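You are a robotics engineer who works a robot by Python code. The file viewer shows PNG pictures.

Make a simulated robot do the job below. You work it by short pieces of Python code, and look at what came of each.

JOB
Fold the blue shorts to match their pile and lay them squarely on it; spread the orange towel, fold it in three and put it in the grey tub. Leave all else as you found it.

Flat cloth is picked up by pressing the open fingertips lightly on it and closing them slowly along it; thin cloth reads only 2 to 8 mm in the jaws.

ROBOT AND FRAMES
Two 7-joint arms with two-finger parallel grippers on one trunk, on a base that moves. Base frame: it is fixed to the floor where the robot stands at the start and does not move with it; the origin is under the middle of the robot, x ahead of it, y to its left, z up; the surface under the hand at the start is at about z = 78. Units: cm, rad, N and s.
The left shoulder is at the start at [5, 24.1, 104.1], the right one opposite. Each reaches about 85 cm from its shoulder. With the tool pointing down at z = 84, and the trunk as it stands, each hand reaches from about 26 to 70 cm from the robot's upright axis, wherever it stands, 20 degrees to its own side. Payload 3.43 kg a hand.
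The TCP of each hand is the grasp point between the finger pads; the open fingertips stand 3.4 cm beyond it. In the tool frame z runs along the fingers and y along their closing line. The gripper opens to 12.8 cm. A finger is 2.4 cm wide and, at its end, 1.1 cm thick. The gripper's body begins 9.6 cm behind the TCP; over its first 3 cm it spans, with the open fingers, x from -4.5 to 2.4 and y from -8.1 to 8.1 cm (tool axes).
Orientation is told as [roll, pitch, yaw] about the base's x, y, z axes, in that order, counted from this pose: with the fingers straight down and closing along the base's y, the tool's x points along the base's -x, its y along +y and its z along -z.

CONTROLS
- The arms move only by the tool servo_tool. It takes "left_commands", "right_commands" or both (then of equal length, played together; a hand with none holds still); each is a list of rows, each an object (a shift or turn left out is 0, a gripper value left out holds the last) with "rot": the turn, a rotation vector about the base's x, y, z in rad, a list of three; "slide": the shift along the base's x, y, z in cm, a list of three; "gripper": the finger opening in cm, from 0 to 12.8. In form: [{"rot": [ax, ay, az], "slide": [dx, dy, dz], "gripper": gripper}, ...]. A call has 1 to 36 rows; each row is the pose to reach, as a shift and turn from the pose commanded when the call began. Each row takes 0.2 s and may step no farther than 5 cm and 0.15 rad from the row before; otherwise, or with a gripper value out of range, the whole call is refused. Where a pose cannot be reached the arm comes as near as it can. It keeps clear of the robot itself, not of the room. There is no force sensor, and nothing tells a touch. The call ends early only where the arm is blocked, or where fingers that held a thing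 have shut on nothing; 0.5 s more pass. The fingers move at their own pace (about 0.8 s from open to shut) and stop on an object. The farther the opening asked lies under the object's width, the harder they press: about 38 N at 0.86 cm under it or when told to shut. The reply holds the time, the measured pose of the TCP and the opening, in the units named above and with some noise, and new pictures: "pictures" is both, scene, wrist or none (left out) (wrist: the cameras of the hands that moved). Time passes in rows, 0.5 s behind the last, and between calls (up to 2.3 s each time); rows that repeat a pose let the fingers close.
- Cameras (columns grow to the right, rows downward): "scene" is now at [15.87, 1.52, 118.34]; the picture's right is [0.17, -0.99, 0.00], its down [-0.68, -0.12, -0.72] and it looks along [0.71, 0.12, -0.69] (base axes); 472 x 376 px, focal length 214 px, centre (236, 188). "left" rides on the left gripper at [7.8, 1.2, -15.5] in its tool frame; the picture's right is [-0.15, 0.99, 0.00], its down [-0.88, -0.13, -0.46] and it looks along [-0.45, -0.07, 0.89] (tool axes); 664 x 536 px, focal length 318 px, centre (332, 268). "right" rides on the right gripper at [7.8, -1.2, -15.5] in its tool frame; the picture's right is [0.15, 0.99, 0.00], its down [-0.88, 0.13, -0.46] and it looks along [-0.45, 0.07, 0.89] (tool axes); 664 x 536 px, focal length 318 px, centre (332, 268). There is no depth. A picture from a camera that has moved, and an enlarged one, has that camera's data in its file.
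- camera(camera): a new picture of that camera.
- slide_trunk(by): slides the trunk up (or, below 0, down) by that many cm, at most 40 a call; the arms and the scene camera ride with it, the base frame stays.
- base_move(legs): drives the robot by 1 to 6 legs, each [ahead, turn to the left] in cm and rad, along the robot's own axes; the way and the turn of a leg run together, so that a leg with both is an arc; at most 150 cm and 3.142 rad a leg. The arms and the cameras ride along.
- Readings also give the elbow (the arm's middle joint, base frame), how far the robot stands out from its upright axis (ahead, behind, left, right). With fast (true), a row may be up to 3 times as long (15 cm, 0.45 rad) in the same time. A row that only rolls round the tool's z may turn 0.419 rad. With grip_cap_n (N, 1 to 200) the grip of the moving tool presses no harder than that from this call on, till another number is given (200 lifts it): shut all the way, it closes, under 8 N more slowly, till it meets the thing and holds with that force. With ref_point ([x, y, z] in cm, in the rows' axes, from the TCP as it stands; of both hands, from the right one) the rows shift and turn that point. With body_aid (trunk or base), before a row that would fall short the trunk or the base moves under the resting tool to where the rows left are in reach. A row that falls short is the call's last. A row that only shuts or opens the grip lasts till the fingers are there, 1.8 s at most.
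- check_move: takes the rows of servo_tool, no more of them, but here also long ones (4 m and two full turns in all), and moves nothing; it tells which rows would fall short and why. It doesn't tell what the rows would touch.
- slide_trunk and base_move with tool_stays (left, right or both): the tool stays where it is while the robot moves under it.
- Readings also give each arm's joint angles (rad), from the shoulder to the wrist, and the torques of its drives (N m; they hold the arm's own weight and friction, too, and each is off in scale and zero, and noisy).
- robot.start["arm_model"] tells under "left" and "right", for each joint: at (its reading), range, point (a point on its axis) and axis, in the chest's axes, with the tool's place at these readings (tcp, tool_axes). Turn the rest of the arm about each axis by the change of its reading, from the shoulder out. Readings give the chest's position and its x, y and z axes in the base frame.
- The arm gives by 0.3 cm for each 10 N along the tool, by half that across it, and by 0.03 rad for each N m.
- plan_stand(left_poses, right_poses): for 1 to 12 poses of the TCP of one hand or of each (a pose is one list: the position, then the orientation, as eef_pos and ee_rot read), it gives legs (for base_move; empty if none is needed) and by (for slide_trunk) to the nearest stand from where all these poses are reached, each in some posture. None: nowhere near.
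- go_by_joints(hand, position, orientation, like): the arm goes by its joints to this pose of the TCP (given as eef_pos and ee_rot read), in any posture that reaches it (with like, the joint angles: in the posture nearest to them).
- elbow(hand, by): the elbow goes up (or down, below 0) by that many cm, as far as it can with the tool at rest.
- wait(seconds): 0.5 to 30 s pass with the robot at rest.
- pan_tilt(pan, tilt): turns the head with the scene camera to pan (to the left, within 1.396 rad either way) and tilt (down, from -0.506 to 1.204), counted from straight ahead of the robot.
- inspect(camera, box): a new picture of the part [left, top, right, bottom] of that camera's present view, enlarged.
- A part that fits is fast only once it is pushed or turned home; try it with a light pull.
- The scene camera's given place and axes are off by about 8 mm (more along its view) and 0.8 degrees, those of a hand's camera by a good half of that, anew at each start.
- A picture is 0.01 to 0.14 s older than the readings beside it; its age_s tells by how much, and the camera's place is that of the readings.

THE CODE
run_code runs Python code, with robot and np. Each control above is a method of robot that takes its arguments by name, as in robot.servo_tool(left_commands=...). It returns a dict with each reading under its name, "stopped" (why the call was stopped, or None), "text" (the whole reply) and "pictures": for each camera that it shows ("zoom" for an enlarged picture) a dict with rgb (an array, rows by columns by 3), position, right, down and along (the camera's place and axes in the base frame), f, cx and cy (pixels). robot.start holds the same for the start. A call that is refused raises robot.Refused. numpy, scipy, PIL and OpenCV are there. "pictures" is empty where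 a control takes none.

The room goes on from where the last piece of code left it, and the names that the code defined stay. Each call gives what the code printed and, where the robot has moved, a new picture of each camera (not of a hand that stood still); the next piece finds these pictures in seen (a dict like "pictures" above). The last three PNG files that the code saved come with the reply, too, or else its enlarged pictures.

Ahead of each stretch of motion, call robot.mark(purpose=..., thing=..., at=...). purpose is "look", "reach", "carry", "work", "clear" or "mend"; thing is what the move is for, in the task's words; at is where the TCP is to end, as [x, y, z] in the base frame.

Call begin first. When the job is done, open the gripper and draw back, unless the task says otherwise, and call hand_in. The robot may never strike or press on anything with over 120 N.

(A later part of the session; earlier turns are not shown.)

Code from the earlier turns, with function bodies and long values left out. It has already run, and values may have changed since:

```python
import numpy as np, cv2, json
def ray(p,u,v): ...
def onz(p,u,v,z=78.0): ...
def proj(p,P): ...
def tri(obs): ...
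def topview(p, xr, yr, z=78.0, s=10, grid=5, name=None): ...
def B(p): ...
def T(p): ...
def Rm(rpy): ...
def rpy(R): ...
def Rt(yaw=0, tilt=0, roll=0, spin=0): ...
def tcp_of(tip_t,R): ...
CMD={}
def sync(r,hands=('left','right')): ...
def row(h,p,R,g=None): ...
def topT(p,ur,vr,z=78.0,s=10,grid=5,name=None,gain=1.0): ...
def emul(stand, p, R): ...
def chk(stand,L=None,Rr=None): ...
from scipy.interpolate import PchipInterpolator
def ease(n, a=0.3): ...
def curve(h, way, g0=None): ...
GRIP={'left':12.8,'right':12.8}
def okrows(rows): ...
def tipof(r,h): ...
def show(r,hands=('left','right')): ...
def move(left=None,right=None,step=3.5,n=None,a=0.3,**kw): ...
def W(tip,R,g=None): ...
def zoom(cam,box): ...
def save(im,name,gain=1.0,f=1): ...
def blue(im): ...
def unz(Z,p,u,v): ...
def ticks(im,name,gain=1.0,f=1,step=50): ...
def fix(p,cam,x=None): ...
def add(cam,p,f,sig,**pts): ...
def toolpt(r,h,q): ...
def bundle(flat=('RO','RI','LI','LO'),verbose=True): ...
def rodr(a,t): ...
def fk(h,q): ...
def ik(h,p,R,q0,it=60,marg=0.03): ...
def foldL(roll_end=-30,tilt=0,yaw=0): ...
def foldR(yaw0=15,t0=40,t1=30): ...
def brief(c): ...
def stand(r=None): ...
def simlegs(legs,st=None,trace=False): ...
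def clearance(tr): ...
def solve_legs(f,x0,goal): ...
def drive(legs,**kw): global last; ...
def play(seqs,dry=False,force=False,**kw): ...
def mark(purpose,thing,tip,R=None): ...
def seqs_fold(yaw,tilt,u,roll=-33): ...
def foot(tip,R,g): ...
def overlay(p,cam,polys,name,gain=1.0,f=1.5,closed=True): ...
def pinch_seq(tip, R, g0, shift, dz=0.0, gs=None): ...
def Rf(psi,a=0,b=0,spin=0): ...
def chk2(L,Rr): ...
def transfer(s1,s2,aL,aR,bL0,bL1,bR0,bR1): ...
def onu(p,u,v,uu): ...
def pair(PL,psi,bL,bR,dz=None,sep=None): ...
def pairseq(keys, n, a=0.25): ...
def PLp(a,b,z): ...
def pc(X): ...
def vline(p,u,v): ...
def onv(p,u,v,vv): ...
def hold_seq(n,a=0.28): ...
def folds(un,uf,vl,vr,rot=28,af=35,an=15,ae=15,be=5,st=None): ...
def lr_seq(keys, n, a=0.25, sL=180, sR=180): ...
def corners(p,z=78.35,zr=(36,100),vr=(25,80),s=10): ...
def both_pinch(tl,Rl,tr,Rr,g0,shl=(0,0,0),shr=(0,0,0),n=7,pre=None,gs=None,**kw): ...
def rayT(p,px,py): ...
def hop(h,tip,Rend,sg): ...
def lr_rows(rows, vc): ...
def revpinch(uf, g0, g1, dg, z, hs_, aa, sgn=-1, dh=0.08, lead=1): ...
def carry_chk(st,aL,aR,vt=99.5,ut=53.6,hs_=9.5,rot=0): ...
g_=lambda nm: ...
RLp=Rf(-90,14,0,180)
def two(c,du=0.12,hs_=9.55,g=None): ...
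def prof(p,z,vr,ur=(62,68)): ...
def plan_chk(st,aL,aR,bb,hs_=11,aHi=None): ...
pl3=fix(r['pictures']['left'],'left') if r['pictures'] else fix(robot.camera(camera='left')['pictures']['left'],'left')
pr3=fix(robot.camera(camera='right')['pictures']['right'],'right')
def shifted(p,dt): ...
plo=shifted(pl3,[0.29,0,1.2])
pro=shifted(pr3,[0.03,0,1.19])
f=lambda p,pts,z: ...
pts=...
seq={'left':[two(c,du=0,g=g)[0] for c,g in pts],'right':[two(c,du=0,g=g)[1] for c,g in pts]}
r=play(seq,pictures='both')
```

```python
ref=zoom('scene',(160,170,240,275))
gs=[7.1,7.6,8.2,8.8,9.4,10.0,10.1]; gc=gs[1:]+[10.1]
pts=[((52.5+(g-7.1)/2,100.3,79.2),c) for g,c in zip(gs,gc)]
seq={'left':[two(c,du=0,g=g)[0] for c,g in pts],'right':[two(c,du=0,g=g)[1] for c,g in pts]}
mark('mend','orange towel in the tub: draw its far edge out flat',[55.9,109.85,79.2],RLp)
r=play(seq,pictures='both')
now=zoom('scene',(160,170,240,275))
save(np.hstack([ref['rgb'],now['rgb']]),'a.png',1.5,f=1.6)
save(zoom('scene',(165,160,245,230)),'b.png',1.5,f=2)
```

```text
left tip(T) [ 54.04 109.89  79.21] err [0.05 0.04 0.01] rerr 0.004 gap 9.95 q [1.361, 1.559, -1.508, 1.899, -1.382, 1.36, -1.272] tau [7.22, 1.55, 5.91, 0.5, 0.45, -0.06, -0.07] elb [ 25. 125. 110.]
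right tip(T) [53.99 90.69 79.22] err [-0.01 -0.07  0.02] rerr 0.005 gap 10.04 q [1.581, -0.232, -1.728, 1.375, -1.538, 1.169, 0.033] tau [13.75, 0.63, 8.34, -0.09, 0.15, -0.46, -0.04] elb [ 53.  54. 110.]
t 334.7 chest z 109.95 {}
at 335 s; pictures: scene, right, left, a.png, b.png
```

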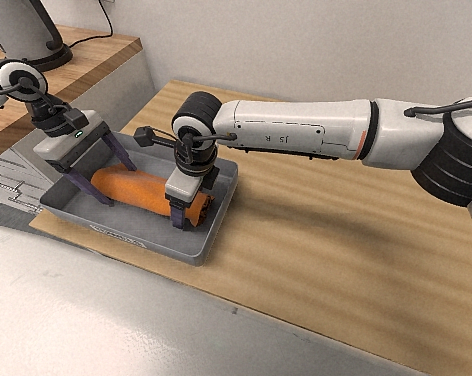

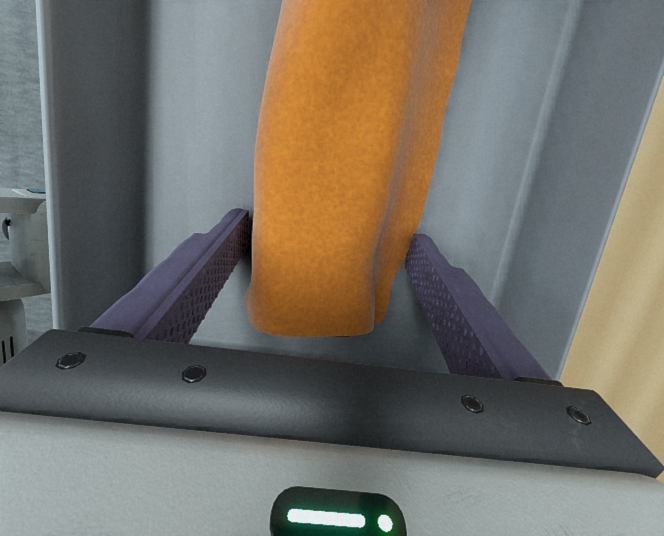

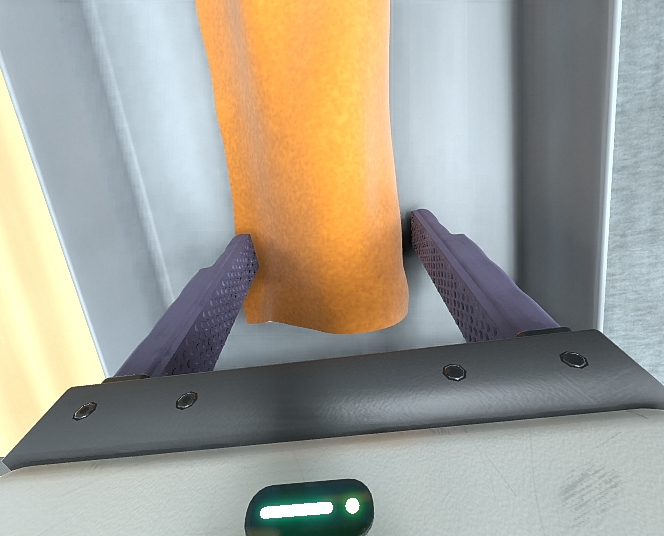

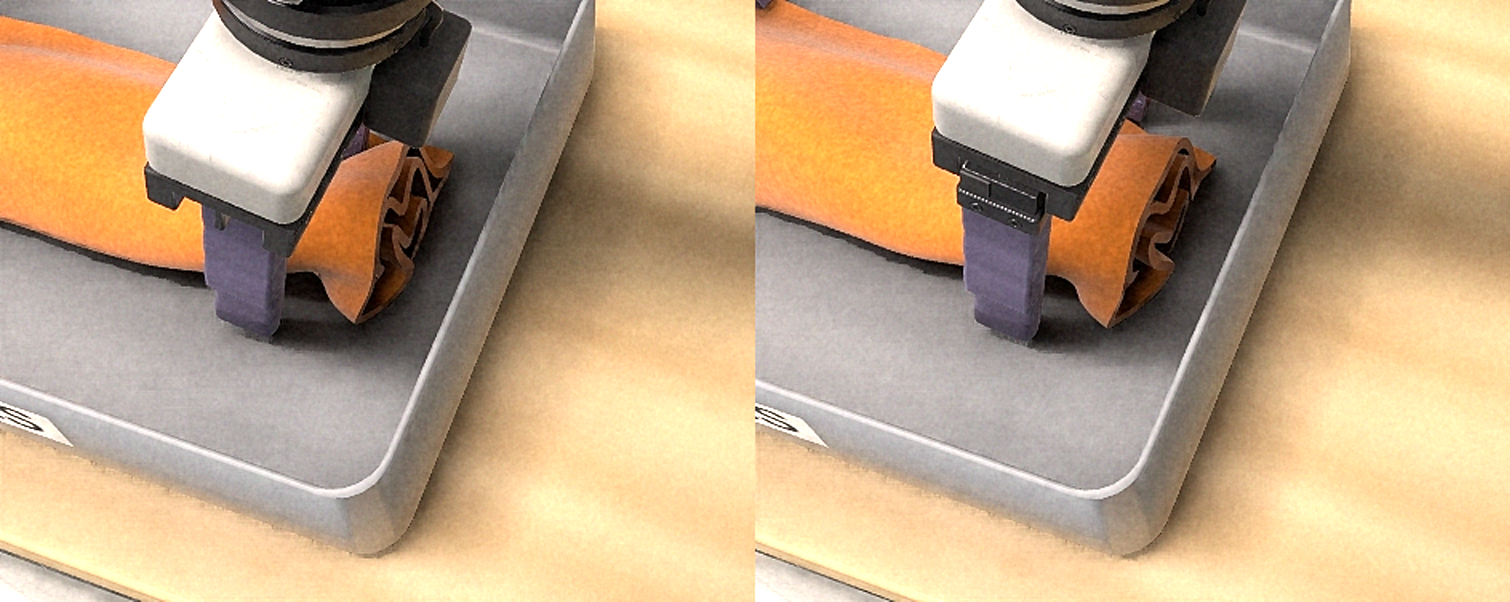

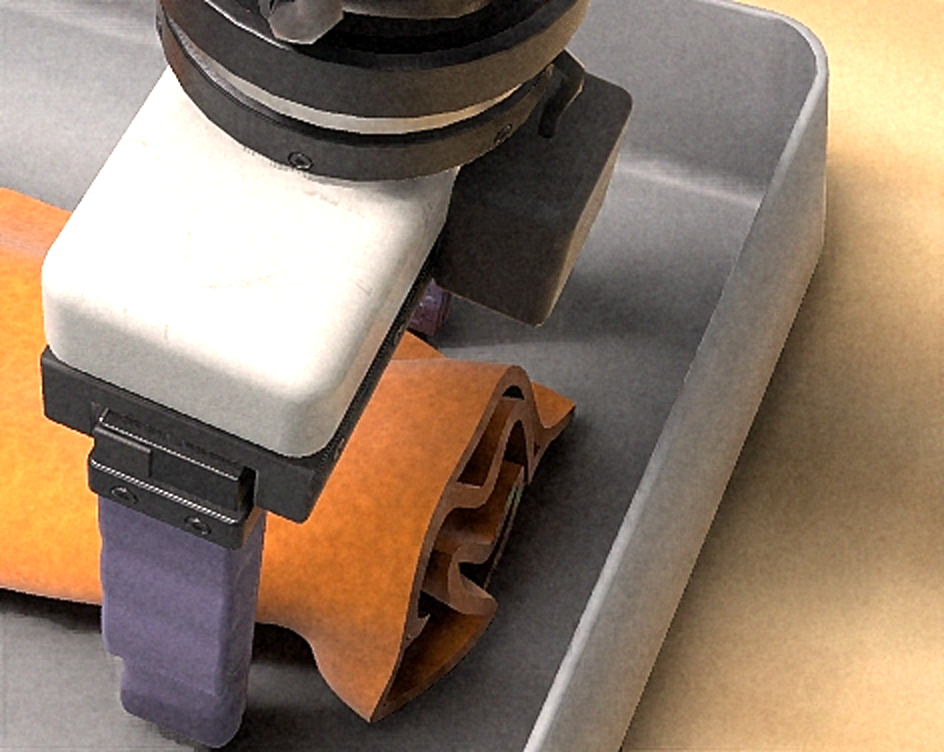

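```python
pl=fix(r['pictures']['left'],'left'); pr=fix(r['pictures']['right'],'right')
print('front R',f(pr,((252,280),(253,220),(257,150),(272,50)),81),'L',f(pl,((408,300),(401,230),(393,150),(390,50)),81))
def RR2(aL,aR,b): return Rf(-90,aL,b,180),Rf(90,aR,-b,180)
def rows2(rows,vl,vr):
    # rows: u, z, aL, aR, b, g  (or with own vl, vr at the end)
    out={'left':[],'right':[]}
    for q in rows:
        u,z,aL,aR,b,g=q[:6]; l,rr=(q[6],q[7]) if len(q)>6 else (vl,vr)
        Rl,Rr=RR2(aL,aR,b); out['left'].append((tcp_of([u,l,z],Rl),Rl,g)); out['right'].append((tcp_of([u,rr,z],Rr),Rr,g))
    return out
rows=[(54,80.2,14,14,0,10.4,109.85,90.75),(54,82.4,14,15,1,10.4,109.8,90.8),(53.5,84.4,14,17,3,9.5,109.7,91),(52.2,85.4,14,19,6,7.0,109.6,91.2),(50.9,85.6,14,21,9,4.5,109.5,91.4),(50.1,85.2,14,22,11.5,3.0,109.5,91.5),(49.9,84.3,14,22,12,3.0),(49.9,83.2,14,22,12,3.0),(49.95,82.1,14,22,12,3.0),(50.0,81.1,14,22,12,3.0),(50.0,80.3,14,22,12,3.0)]
s=rows2(rows,109.5,91.5)
mark('mend','orange towel: grip the top layer to lift it out',[50,109.5,80.3],Rf(-90,14,12,180))
r=play(s,pictures='both')
save(zoom('scene',(60,140,240,280)),'a.png',1.3,f=2)
```

```text
front R [[49.9, 88.1], [49.7, 91.6], [49.5, 95.2], [49.8, 100.0]] L [[50.0, 113.8], [50.0, 109.6], [50.0, 105.3], [49.7, 100.6]]
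left tip(T) [ 50.07 109.45  80.43] err [ 0.06 -0.05  0.12] rerr 0.004 gap 3.02 q [1.395, 1.874, -1.578, 2.199, -1.449, 1.126, -1.325] tau [1.32, 1.49, 4.02, 0.3, -0.05, 0.04, -0.05] elb [ 16. 124. 111.]
right tip(T) [49.99 91.51 80.39] err [-0.02 -0.01  0.09] rerr 0.006 gap 3.02 q [1.669, -0.201, -1.799, 1.749, -1.894, 1.037, 0.468] tau [11.99, 0.11, 7.13, -0.16, -0.08, -0.31, 0.09] elb [ 53.  53. 112.]
t 337.4 chest z 109.97 {}
at 337 s; pictures: scene, right, left, a.png
```

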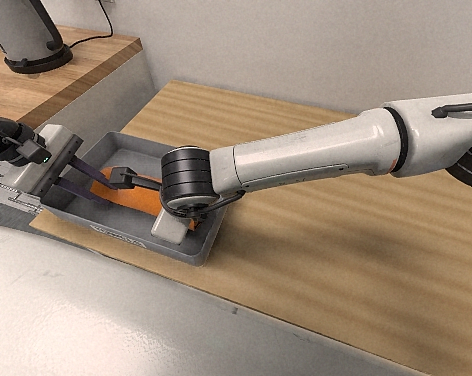

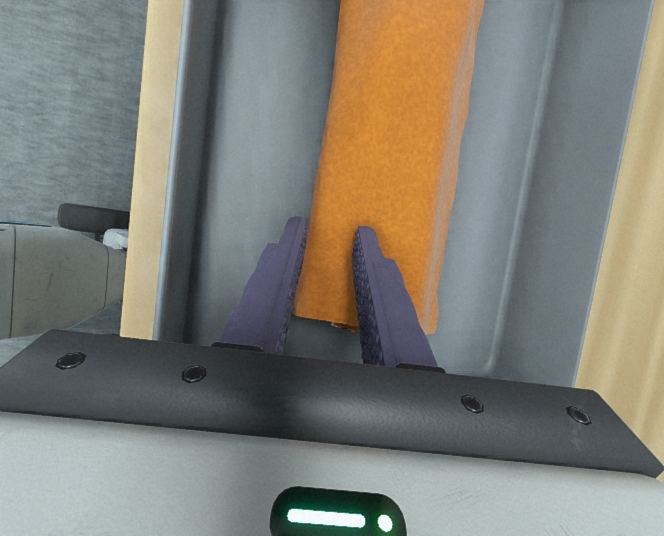

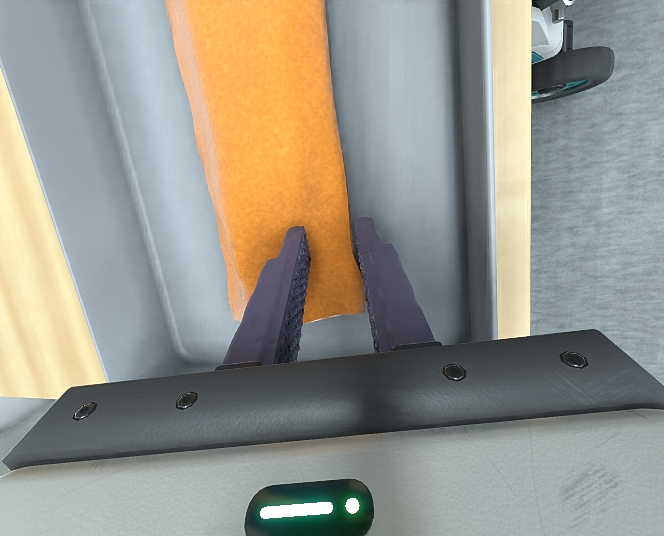

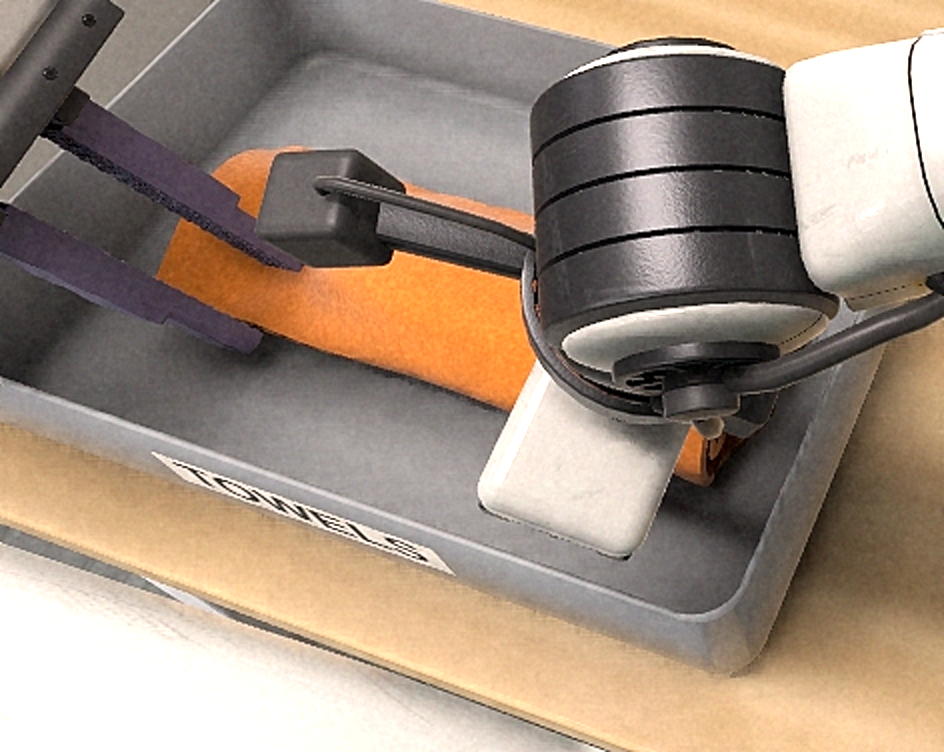

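```python
for b in (16,20,24,28,32):
    for aR in (22,28):
        s=rows2([(49.9,80.0,14,aR,b,3.0),(51,80.5,14,aR,b,1.0)],109.5,91.5)
        kw={h+'_commands':[row(h,p,R,g) for p,R,g in s[h]] for h in s}
        print(b,aR,brief(robot.check_move(**kw)))
save(zoom('scene',(170,195,230,250)),'a.png',1.5,f=1.5)
save(zoom('left',(250,150,410,340)),'b.png',1.0,f=1.2); save(zoom('right',(260,150,420,340)),'c.png',1.3,f=1.2)
```

```text
16 22 OK
16 28 OK
20 22 OK
20 28 OK
24 22 OK
24 28 OK
28 22 OK
28 28 OK
32 22 OK
32 28 OK
at 337 s; pictures: scene, a.png, b.png, c.png
```

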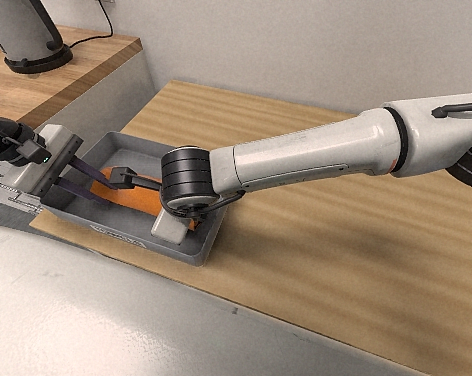

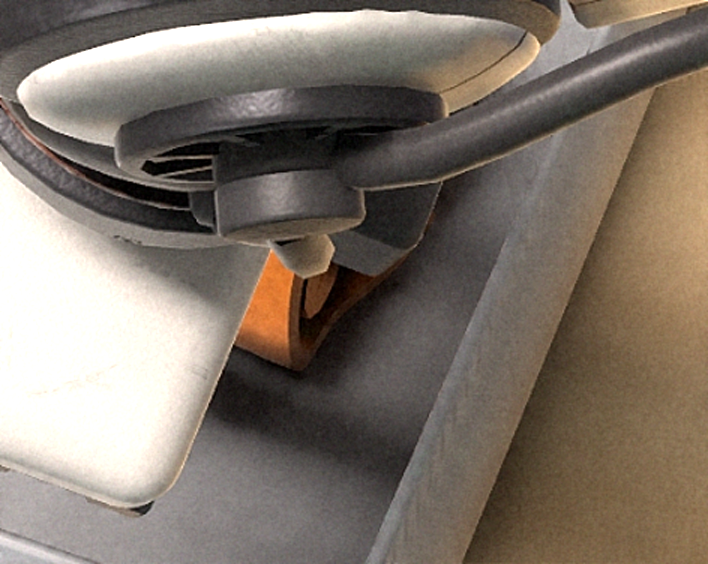

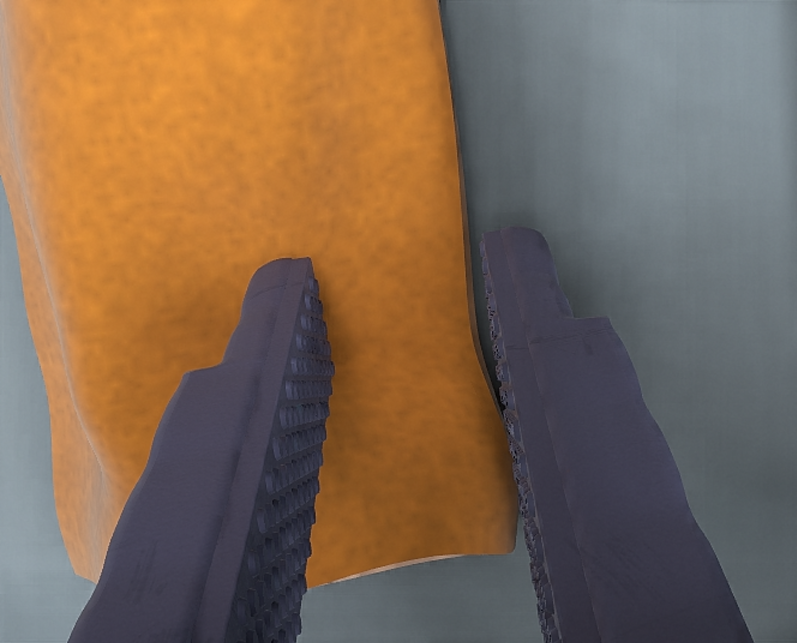

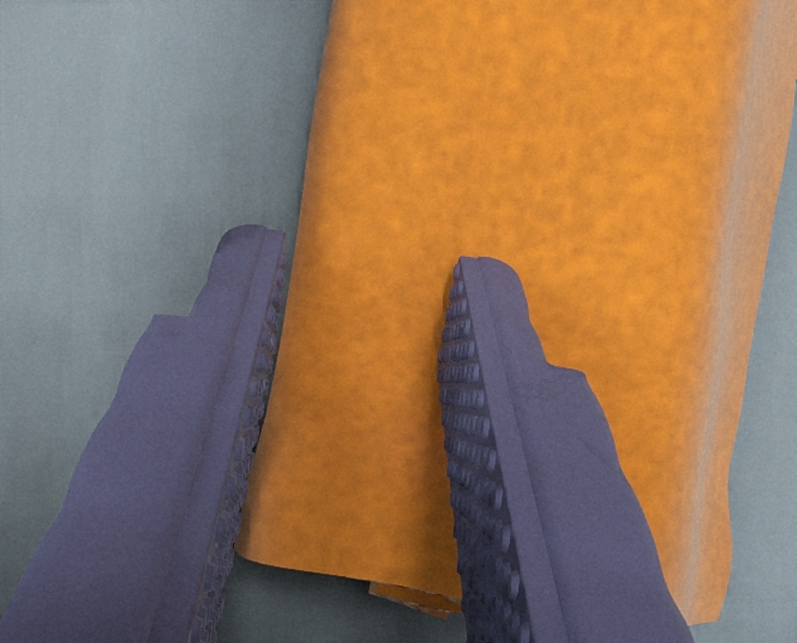

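```python
def about_far(uf,zf_,b,g,gc,aL=14,aR=22):
    br=np.radians(b); return (uf-g/2*np.cos(br),zf_-g/2*np.sin(br),aL,aR,b,gc)
rows=[about_far(51.5,80.62,15,3.1,3.4),about_far(51.5,80.62,20,3.3,3.4),about_far(51.5,80.62,24,3.4,3.4),about_far(51.5,80.6,24,3.4,2.8),about_far(51.5,80.58,24,2.8,2.2),about_far(51.5,80.56,24,2.2,1.6),about_far(51.5,80.54,24,1.6,1.2),about_far(51.5,80.52,24,1.1,0),about_far(51.5,80.52,24,0.8,0)]
r=play(rows2(rows,109.5,91.5),pictures='both')
save(zoom('left',(250,100,410,340)),'b.png',1.0,f=1.2); save(zoom('right',(260,100,420,340)),'c.png',1.3,f=1.2)
```

```text
left tip(T) [ 51.09 109.44  80.52] err [-0.06 -0.06  0.16] rerr 0.005 gap 0.4 q [1.417, 2.011, -1.679, 2.292, -1.529, 0.876, -1.41] tau [1.03, 0.88, 4.65, 0.62, -0.08, -0.35, -0.02] elb [ 12. 122. 111.]
right tip(T) [51.06 91.53 80.6 ] err [-0.08  0.01  0.23] rerr 0.007 gap 0.77 q [1.738, -0.278, -1.871, 1.82, -2.105, 1.1, 0.66] tau [10.57, 1.76, 5.87, -1.14, -0.08, 0.2, -0.01] elb [ 52.  56. 114.]
t 344.9 chest z 109.86 {}
at 345 s; pictures: scene, right, left, b.png, c.png
```

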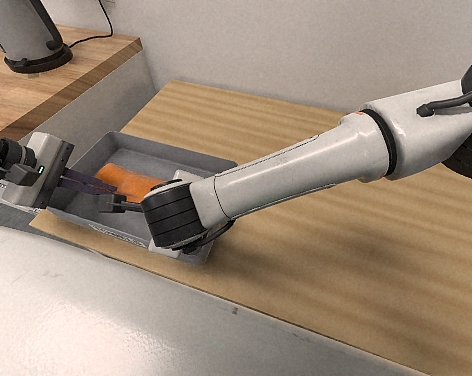

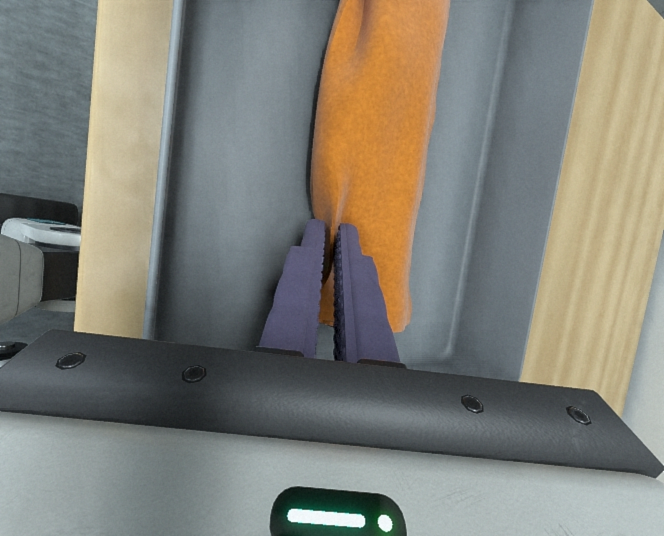

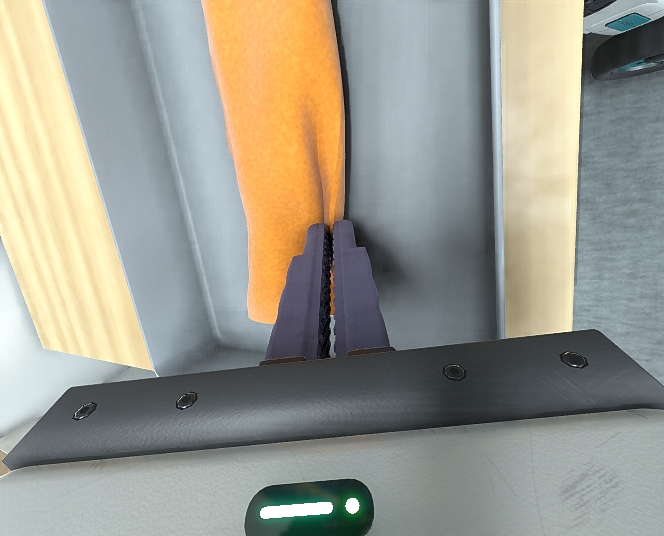

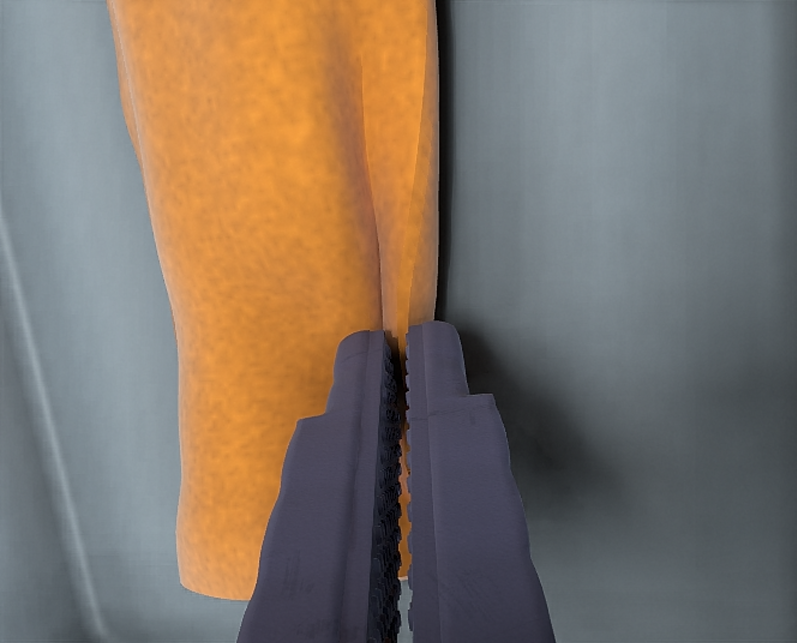

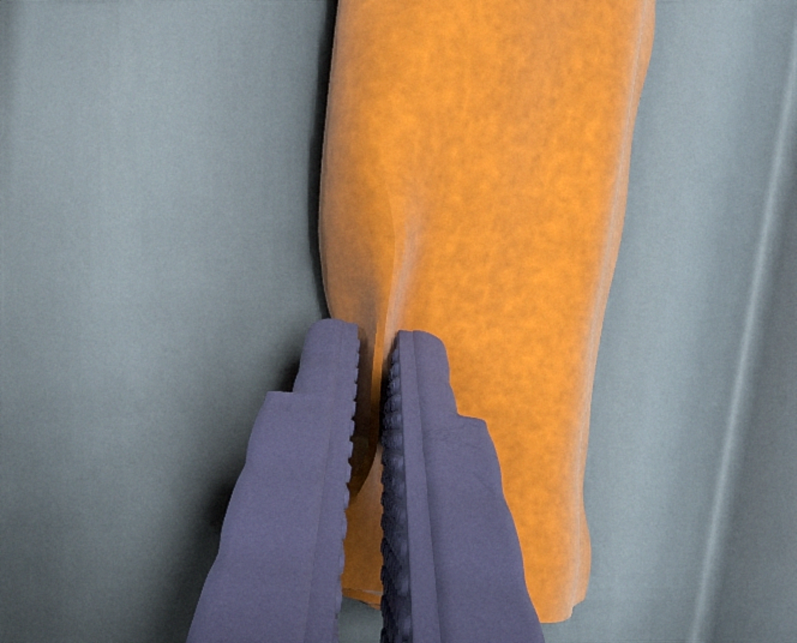

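```python
def path2(keys,n,a=0.25):
    # keys: u, z, aL, aR, b, vl, vr
    K=np.array(keys,float); pos=np.stack([K[:,0],K[:,1],(K[:,5]+K[:,6])/2],1)
    d=np.maximum(np.linalg.norm(np.diff(pos,axis=0),axis=1),0.3); s_=np.concatenate([[0],np.cumsum(d)]); s_/=s_[-1]
    f_=PchipInterpolator(s_,K)
    return rows2([(q[0],q[1],q[2],q[3],q[4],None,q[5],q[6]) for q in (f_(t) for t in ease(n,a))],0,0)
s=path2([[51.13,80.36,14,22,24,109.5,91.5],[51.5,86,14,22,18,109.5,91.5],[53,96,14,22,8,109.5,91.5],[54,106,14,22,0,109.5,91.5]],14,0.3)
mark('mend','orange towel: lift it so that it hangs straight',[54,109.5,106],Rf(-90,14,0,180))
r=play(s,pictures='both')
```

```text
left tip(T) [ 54.01 109.51 105.97] err [-0.01  0.02 -0.03] rerr 0.006 gap 0.38 q [2.407, 1.346, -1.819, 1.662, -1.065, 2.009, -1.087] tau [8.3, -5.41, 5.45, -0.86, 0.29, -0.14, -0.03] elb [ 29. 123. 116.]
right tip(T) [ 53.97  91.48 106.05] err [-0.03 -0.02  0.05] rerr 0.005 gap 0.72 q [1.957, -0.183, -1.299, 1.25, -1.246, 1.482, -0.04] tau [12.89, 2.68, 7.47, -2.28, 0.13, -0.72, 0.15] elb [ 51.  53. 122.]
t 348.2 chest z 109.95 {}
at 348 s; pictures: scene, right, left
```

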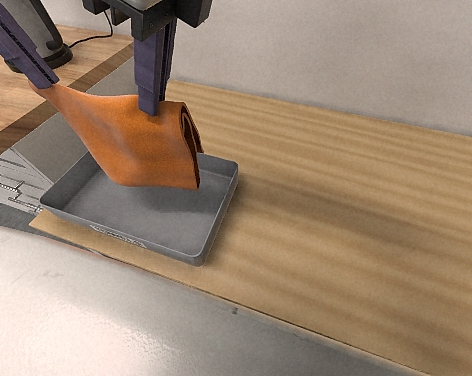

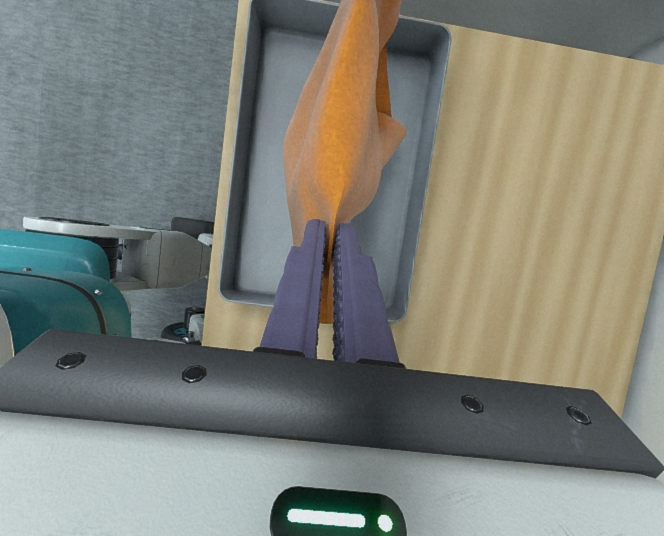

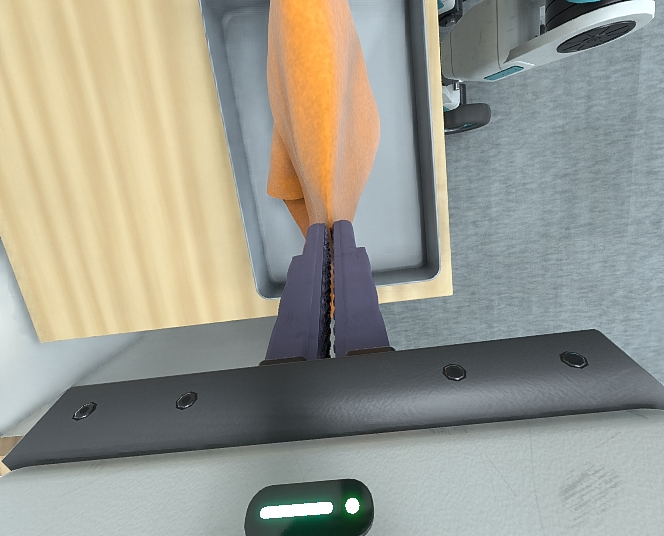

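```python
save(zoom('scene',(130,80,230,200)),'a.png',1.6,f=2)
save(zoom('scene',(20,60,220,220)),'b.png',1.5,f=2)
a_=zoom('left',(240,0,420,280))['rgb']; b_=zoom('right',(260,0,440,280))['rgb']
save(np.hstack([a_,b_]),'c.png',1.1)
```

```text
at 349 s; pictures: a.png, b.png, c.png
```

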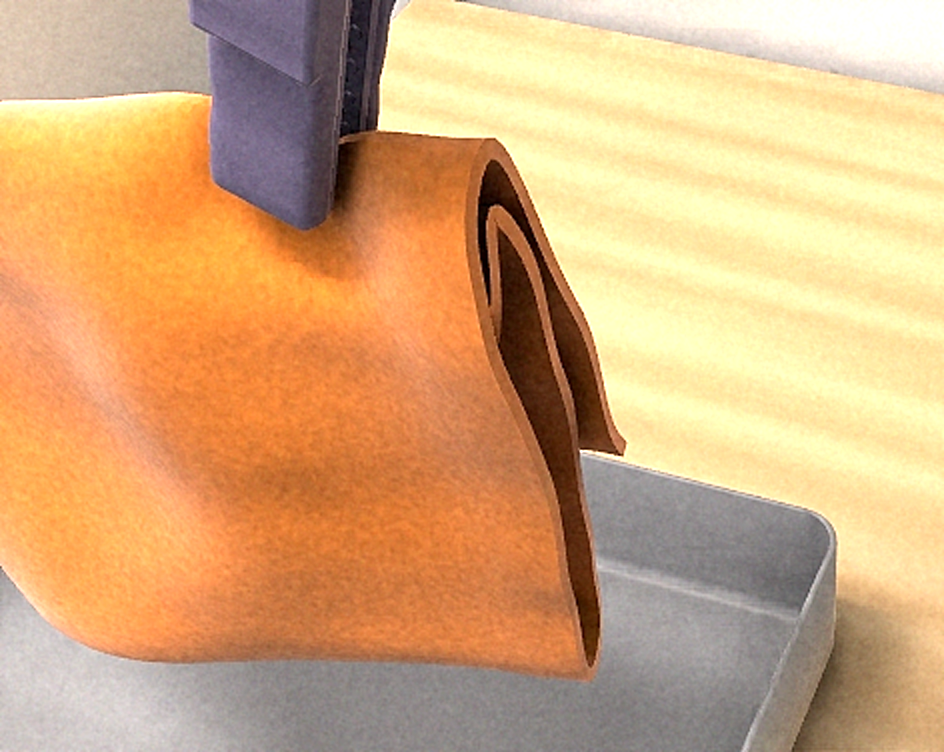

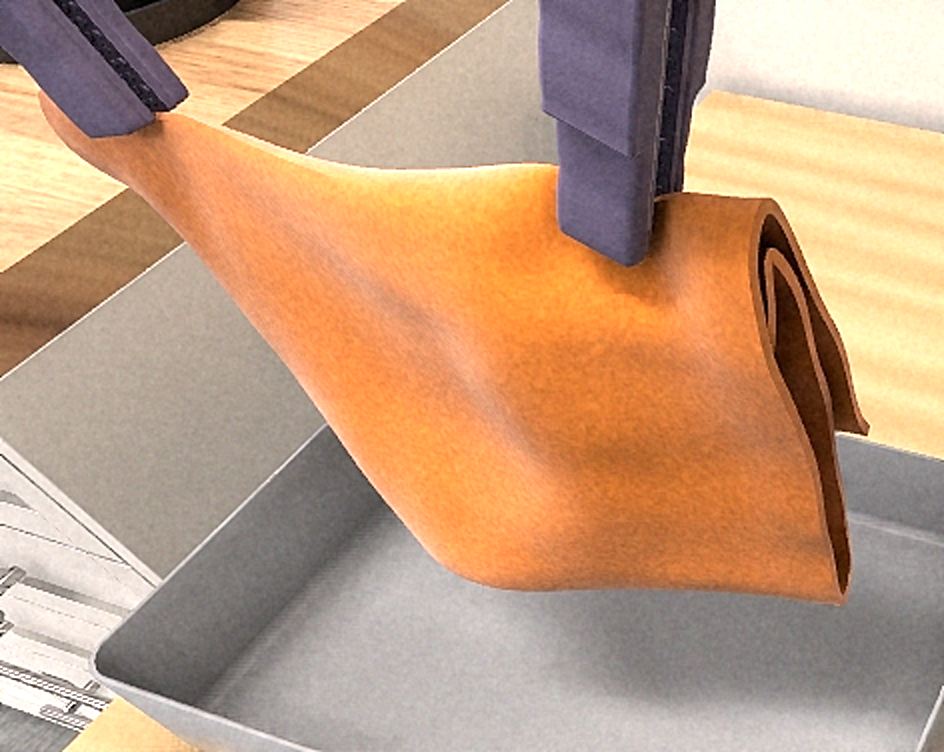

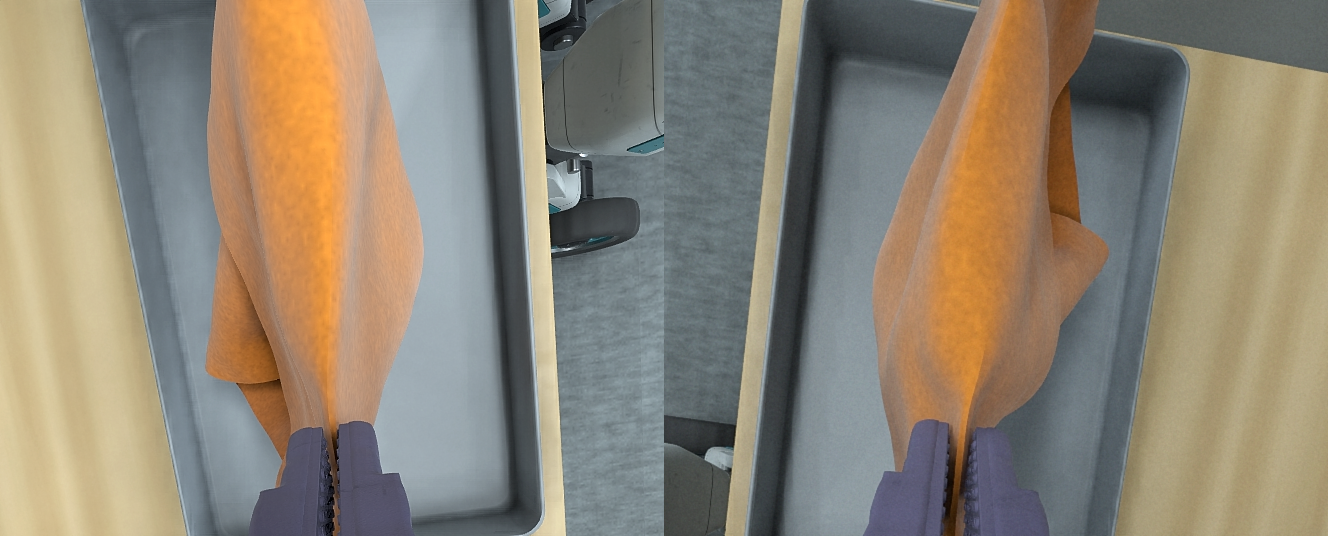

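```python
s=path2([[54,106,14,22,0,109.5,91.5],[54.5,113,16,22,0,106,88],[56.5,118,20,22,0,88,70],[59,118.5,22,22,0,66,48]],20,0.3)
mark('mend','orange towel: back over the table to open it out',[59,66,118.5],Rf(-90,22,0,180))
r=play(s,pictures='none')
r2=robot.pan_tilt(pan=-0.3,tilt=0.6)
```

```text
left tip(T) [ 58.99  65.98 118.5 ] err [-0.01 -0.03  0.01] rerr 0.005 gap 0.38 q [2.505, 0.234, -1.868, 1.23, -0.494, 1.518, -0.576] tau [13.24, 2.0, 3.64, -4.73, 0.27, -0.56, -0.06] elb [ 42.  99. 134.]
right tip(T) [ 59.    47.99 118.49] err [ 0.01 -0.01 -0.01] rerr 0.003 gap 0.72 q [2.267, 0.827, -1.48, 1.381, -0.84, 1.953, -0.693] tau [11.52, -3.39, 6.63, -2.73, 0.22, -0.52, 0.18] elb [ 40.  24. 124.]
t 352.9 chest z 109.96 {}
at 354 s; pictures: scene, right, left
```

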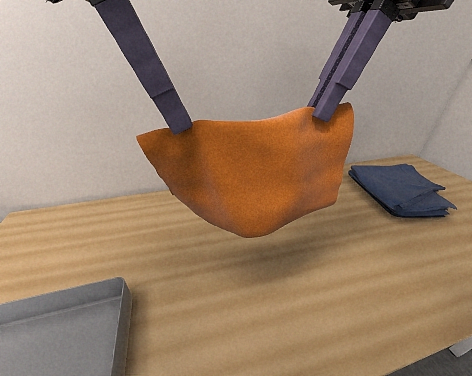

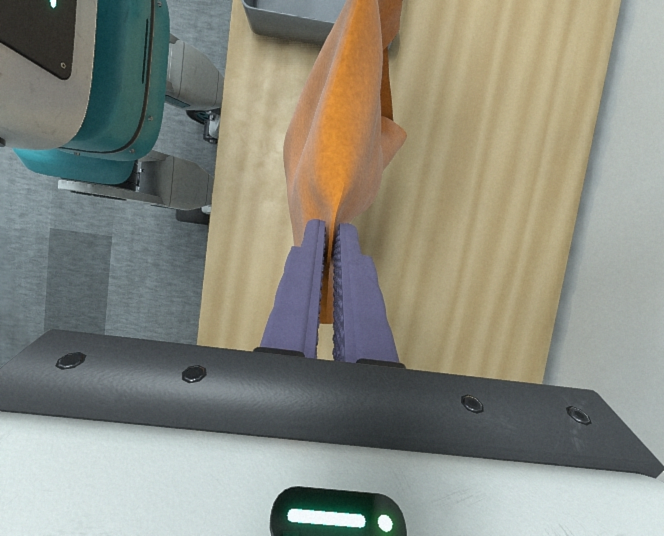

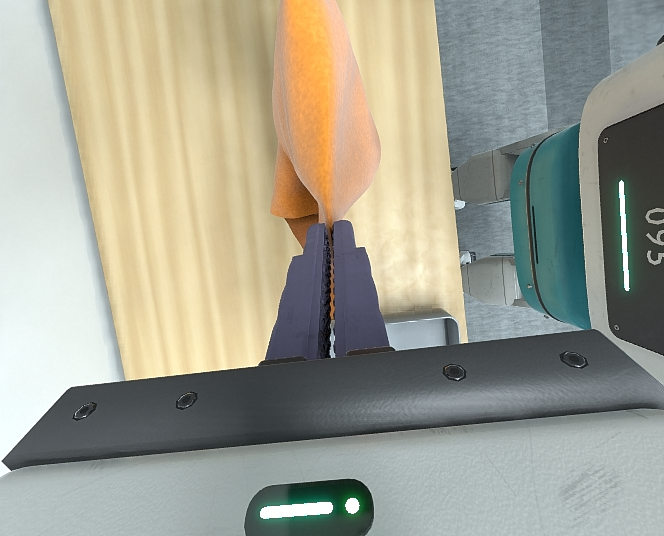

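```python
p0,R0_=CMD['right']
op=[(p0+[0,0,0.1],R0_,2.5),(p0+[0,0,0.2],R0_,4.0)]
GRIP['right']=4.0
fcv,_=curve('right',[W([59,44.5,118],Rf(90,30,0,180),5),W([59,43,111],Rf(90,48,0,180),7),W([59,45,103],Rf(90,65,0,180),7)]); GRIP['right']=0
mark('mend','orange towel: let the inner flap fall, come to its side',[59,45,103],Rf(90,65,0,180))
r=play({'right':op+[fcv(x) for x in ease(11,0.3)]},pictures='both')
```

```text
right tip(T) [ 58.98  45.03 102.96] err [-0.01  0.02 -0.05] rerr 0.003 gap 7.13 q [1.634, 1.426, -1.504, 1.679, -0.447, 1.398, -1.346] tau [9.03, -1.06, 8.15, -0.25, 0.93, -0.39, 0.02] elb [ 30.  15. 110.]
t 357.8 chest z 109.96 {}
at 358 s; pictures: scene, right
```

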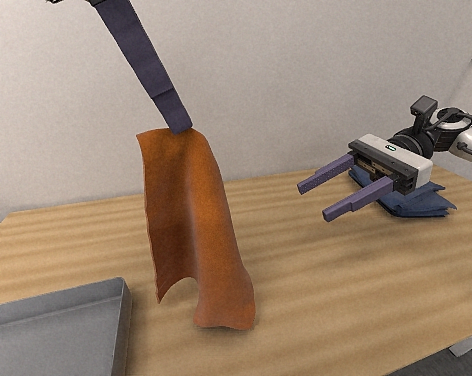

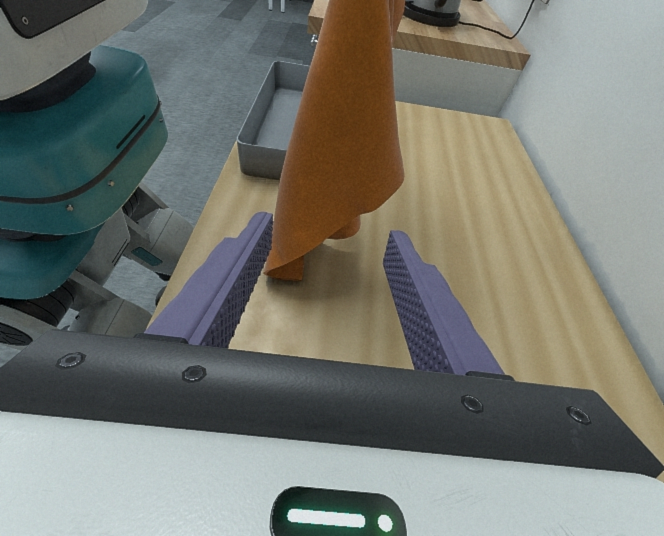

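```python
zs=zoom('scene',(100,110,310,345)); save(zs,'a.png',1.5,f=2)
zr=zoom('right',(230,0,440,300)); save(zr,'b.png',1.7,f=1.4)
pl_=robot.camera(camera='left')['pictures']['left']; save(pl_,'c.png',1.2)
```

```text
at 362 s; pictures: a.png, b.png, c.png
```

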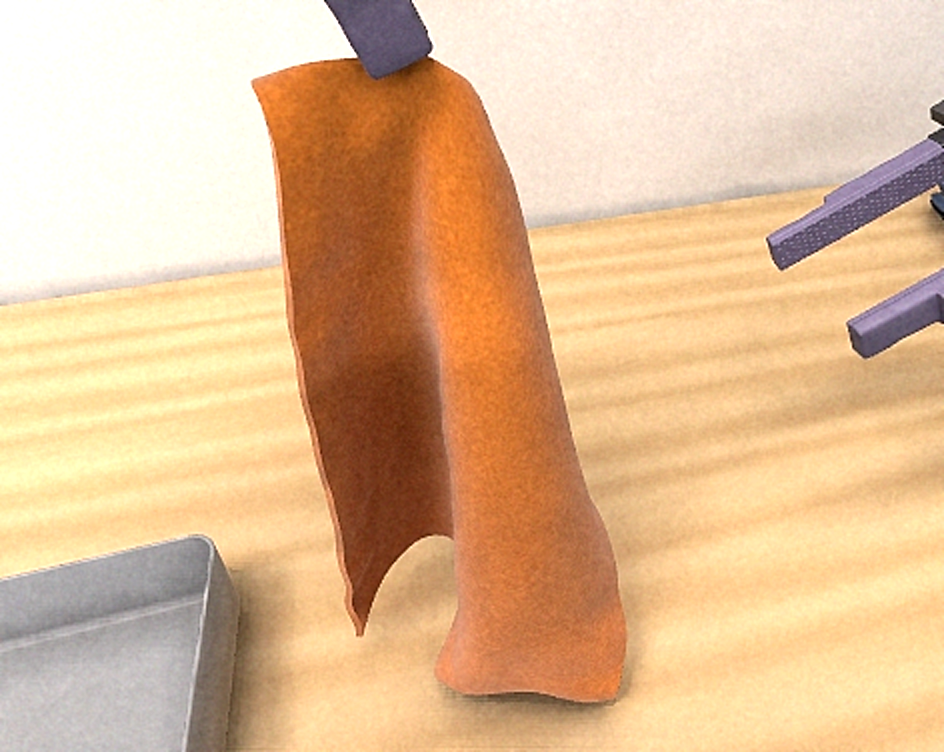

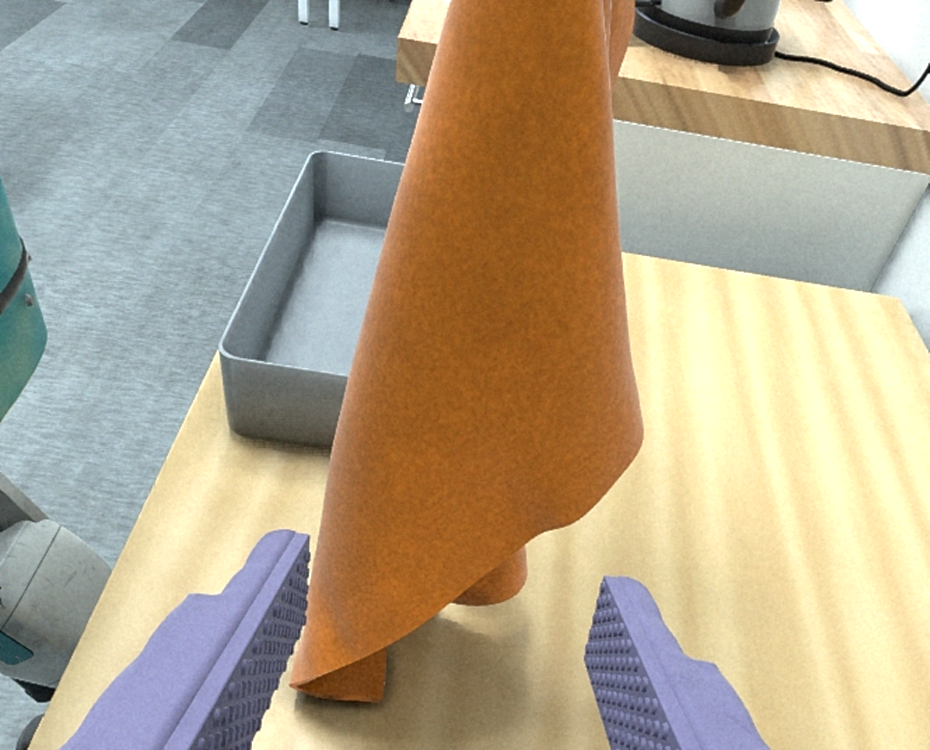

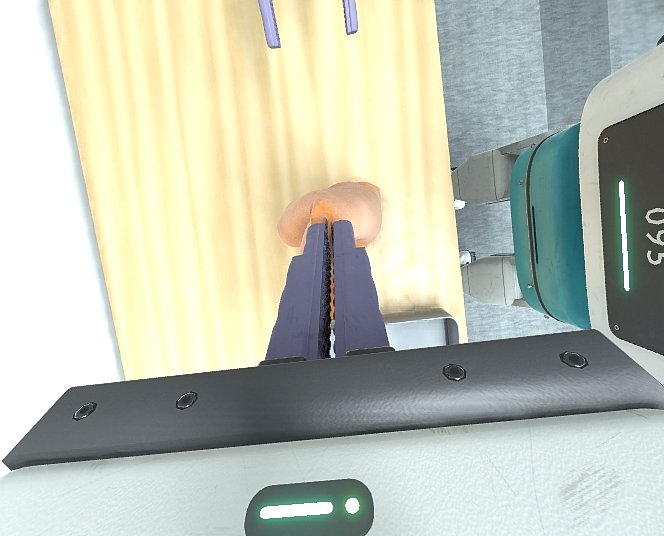

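```python
Rl2=Rf(-90,18,0,180+85)
mark('mend','orange towel: turn its fold toward the right hand',[59,66,120.5],Rl2)
r=move(left=[W([59,66,120.5],Rl2)],n=14,a=0.3,pictures='both')
robot.wait(seconds=1.0)
zs=zoom('scene',(100,110,330,345)); save(zs,'a.png',1.5,f=2)
prr=robot.camera(camera='right')['pictures']['right']; save(prr,'b.png',1.5)
```

```text
left tip(T) [ 59.02  66.05 120.46] err [ 0.01  0.06 -0.04] rerr 0.003 gap 0.38 q [2.36, 0.171, -1.564, 1.084, -0.752, 1.742, -1.934] tau [15.16, 1.53, 4.0, -3.94, 0.2, -0.35, -0.11] elb [ 45.  97. 132.]
t 365.3 chest z 109.94 {}
at 367 s; pictures: scene, left, a.png, b.png
```

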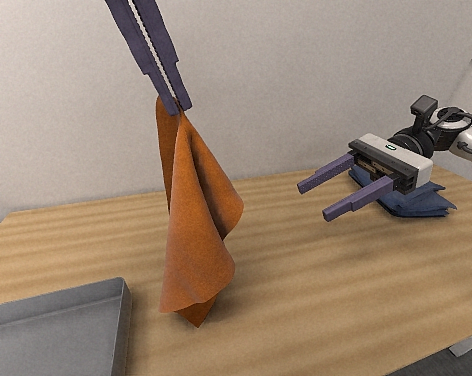

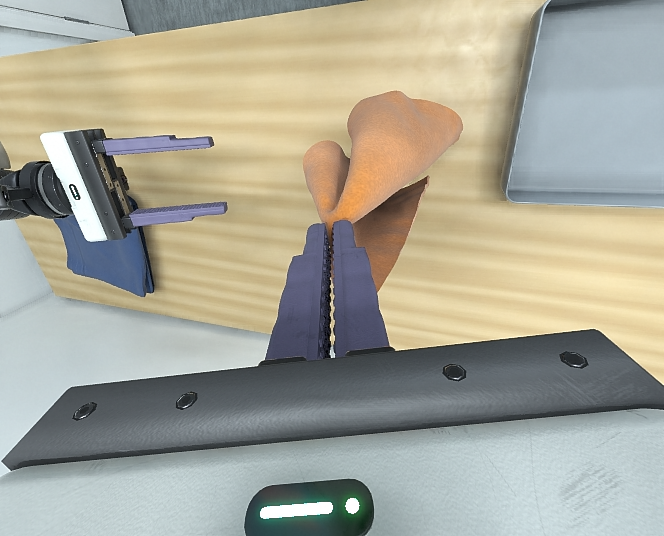

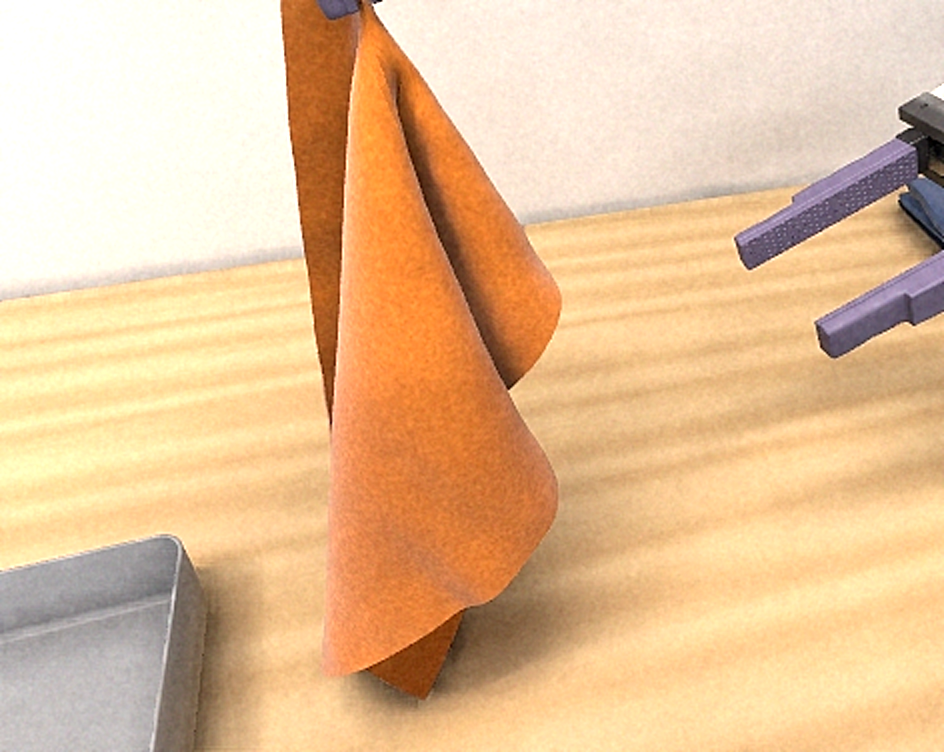

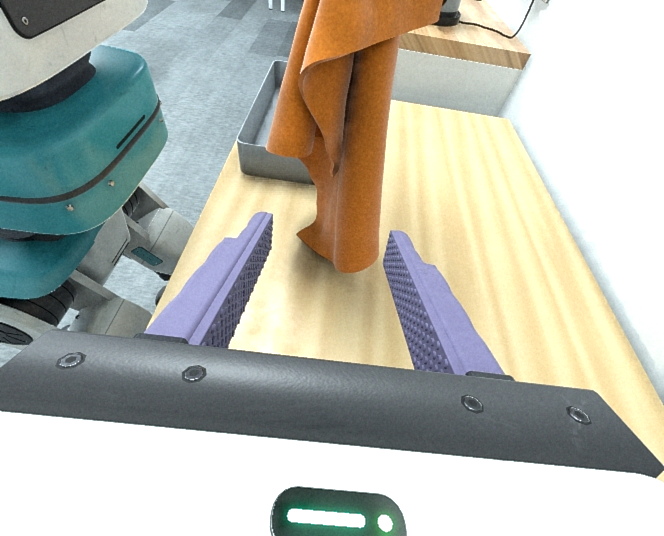

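```python
pll=fix(robot.camera(camera='left')['pictures']['left'],'left'); prr=fix(robot.camera(camera='right')['pictures']['right'],'right')
zs=fix(zoom('scene',(100,110,330,345)),'scene')
P0=np.array([59,66,120.5])
for nm,obs in dict(lobe1=[(zs,280,152),(prr,301,70)],lobe2=[(zs,277,255),(prr,275,153)],lobe2b=[(zs,240,301),(prr,268,151)],corner=[(zs,214,349),(prr,297,233)]).items():
    X,e=tri(obs); print(nm,np.round(T(X),1),e,'dist',round(np.linalg.norm(T(X)-P0),1),'in left',np.round(proj(pll,X)))
zr=zoom('right',(240,0,450,280)); save(zr,'b.png',1.7,f=1.5)
zl=zoom('left',(280,70,480,300)); save(zl,'c.png',1.0,f=1.3)
topT(pll,(40,75),(48,82),z=97,s=20,grid=5,name='a.png')
```

```text
lobe1 [ 55.5  59.3 107.2] [array([2.2, 3.8]), array([ 3.7, -3.7])] dist 15.3 in left [307. 151.]
lobe2 [52.6 60.7 98. ] [array([-2. , -2.6]), array([-2.5,  1.4])] dist 24.0 in left [344. 113.]
lobe2b [50.8 64.8 95.3] [array([-2.9, -4.1]), array([-3.3,  1.8])] dist 26.5 in left [384.  94.]
corner [54.5 67.9 78.9] [array([-1.9, -2.8]), array([-2.1,  1.1])] dist 41.9 in left [419. 118.]
at 369 s; pictures: b.png, c.png, a.png
```

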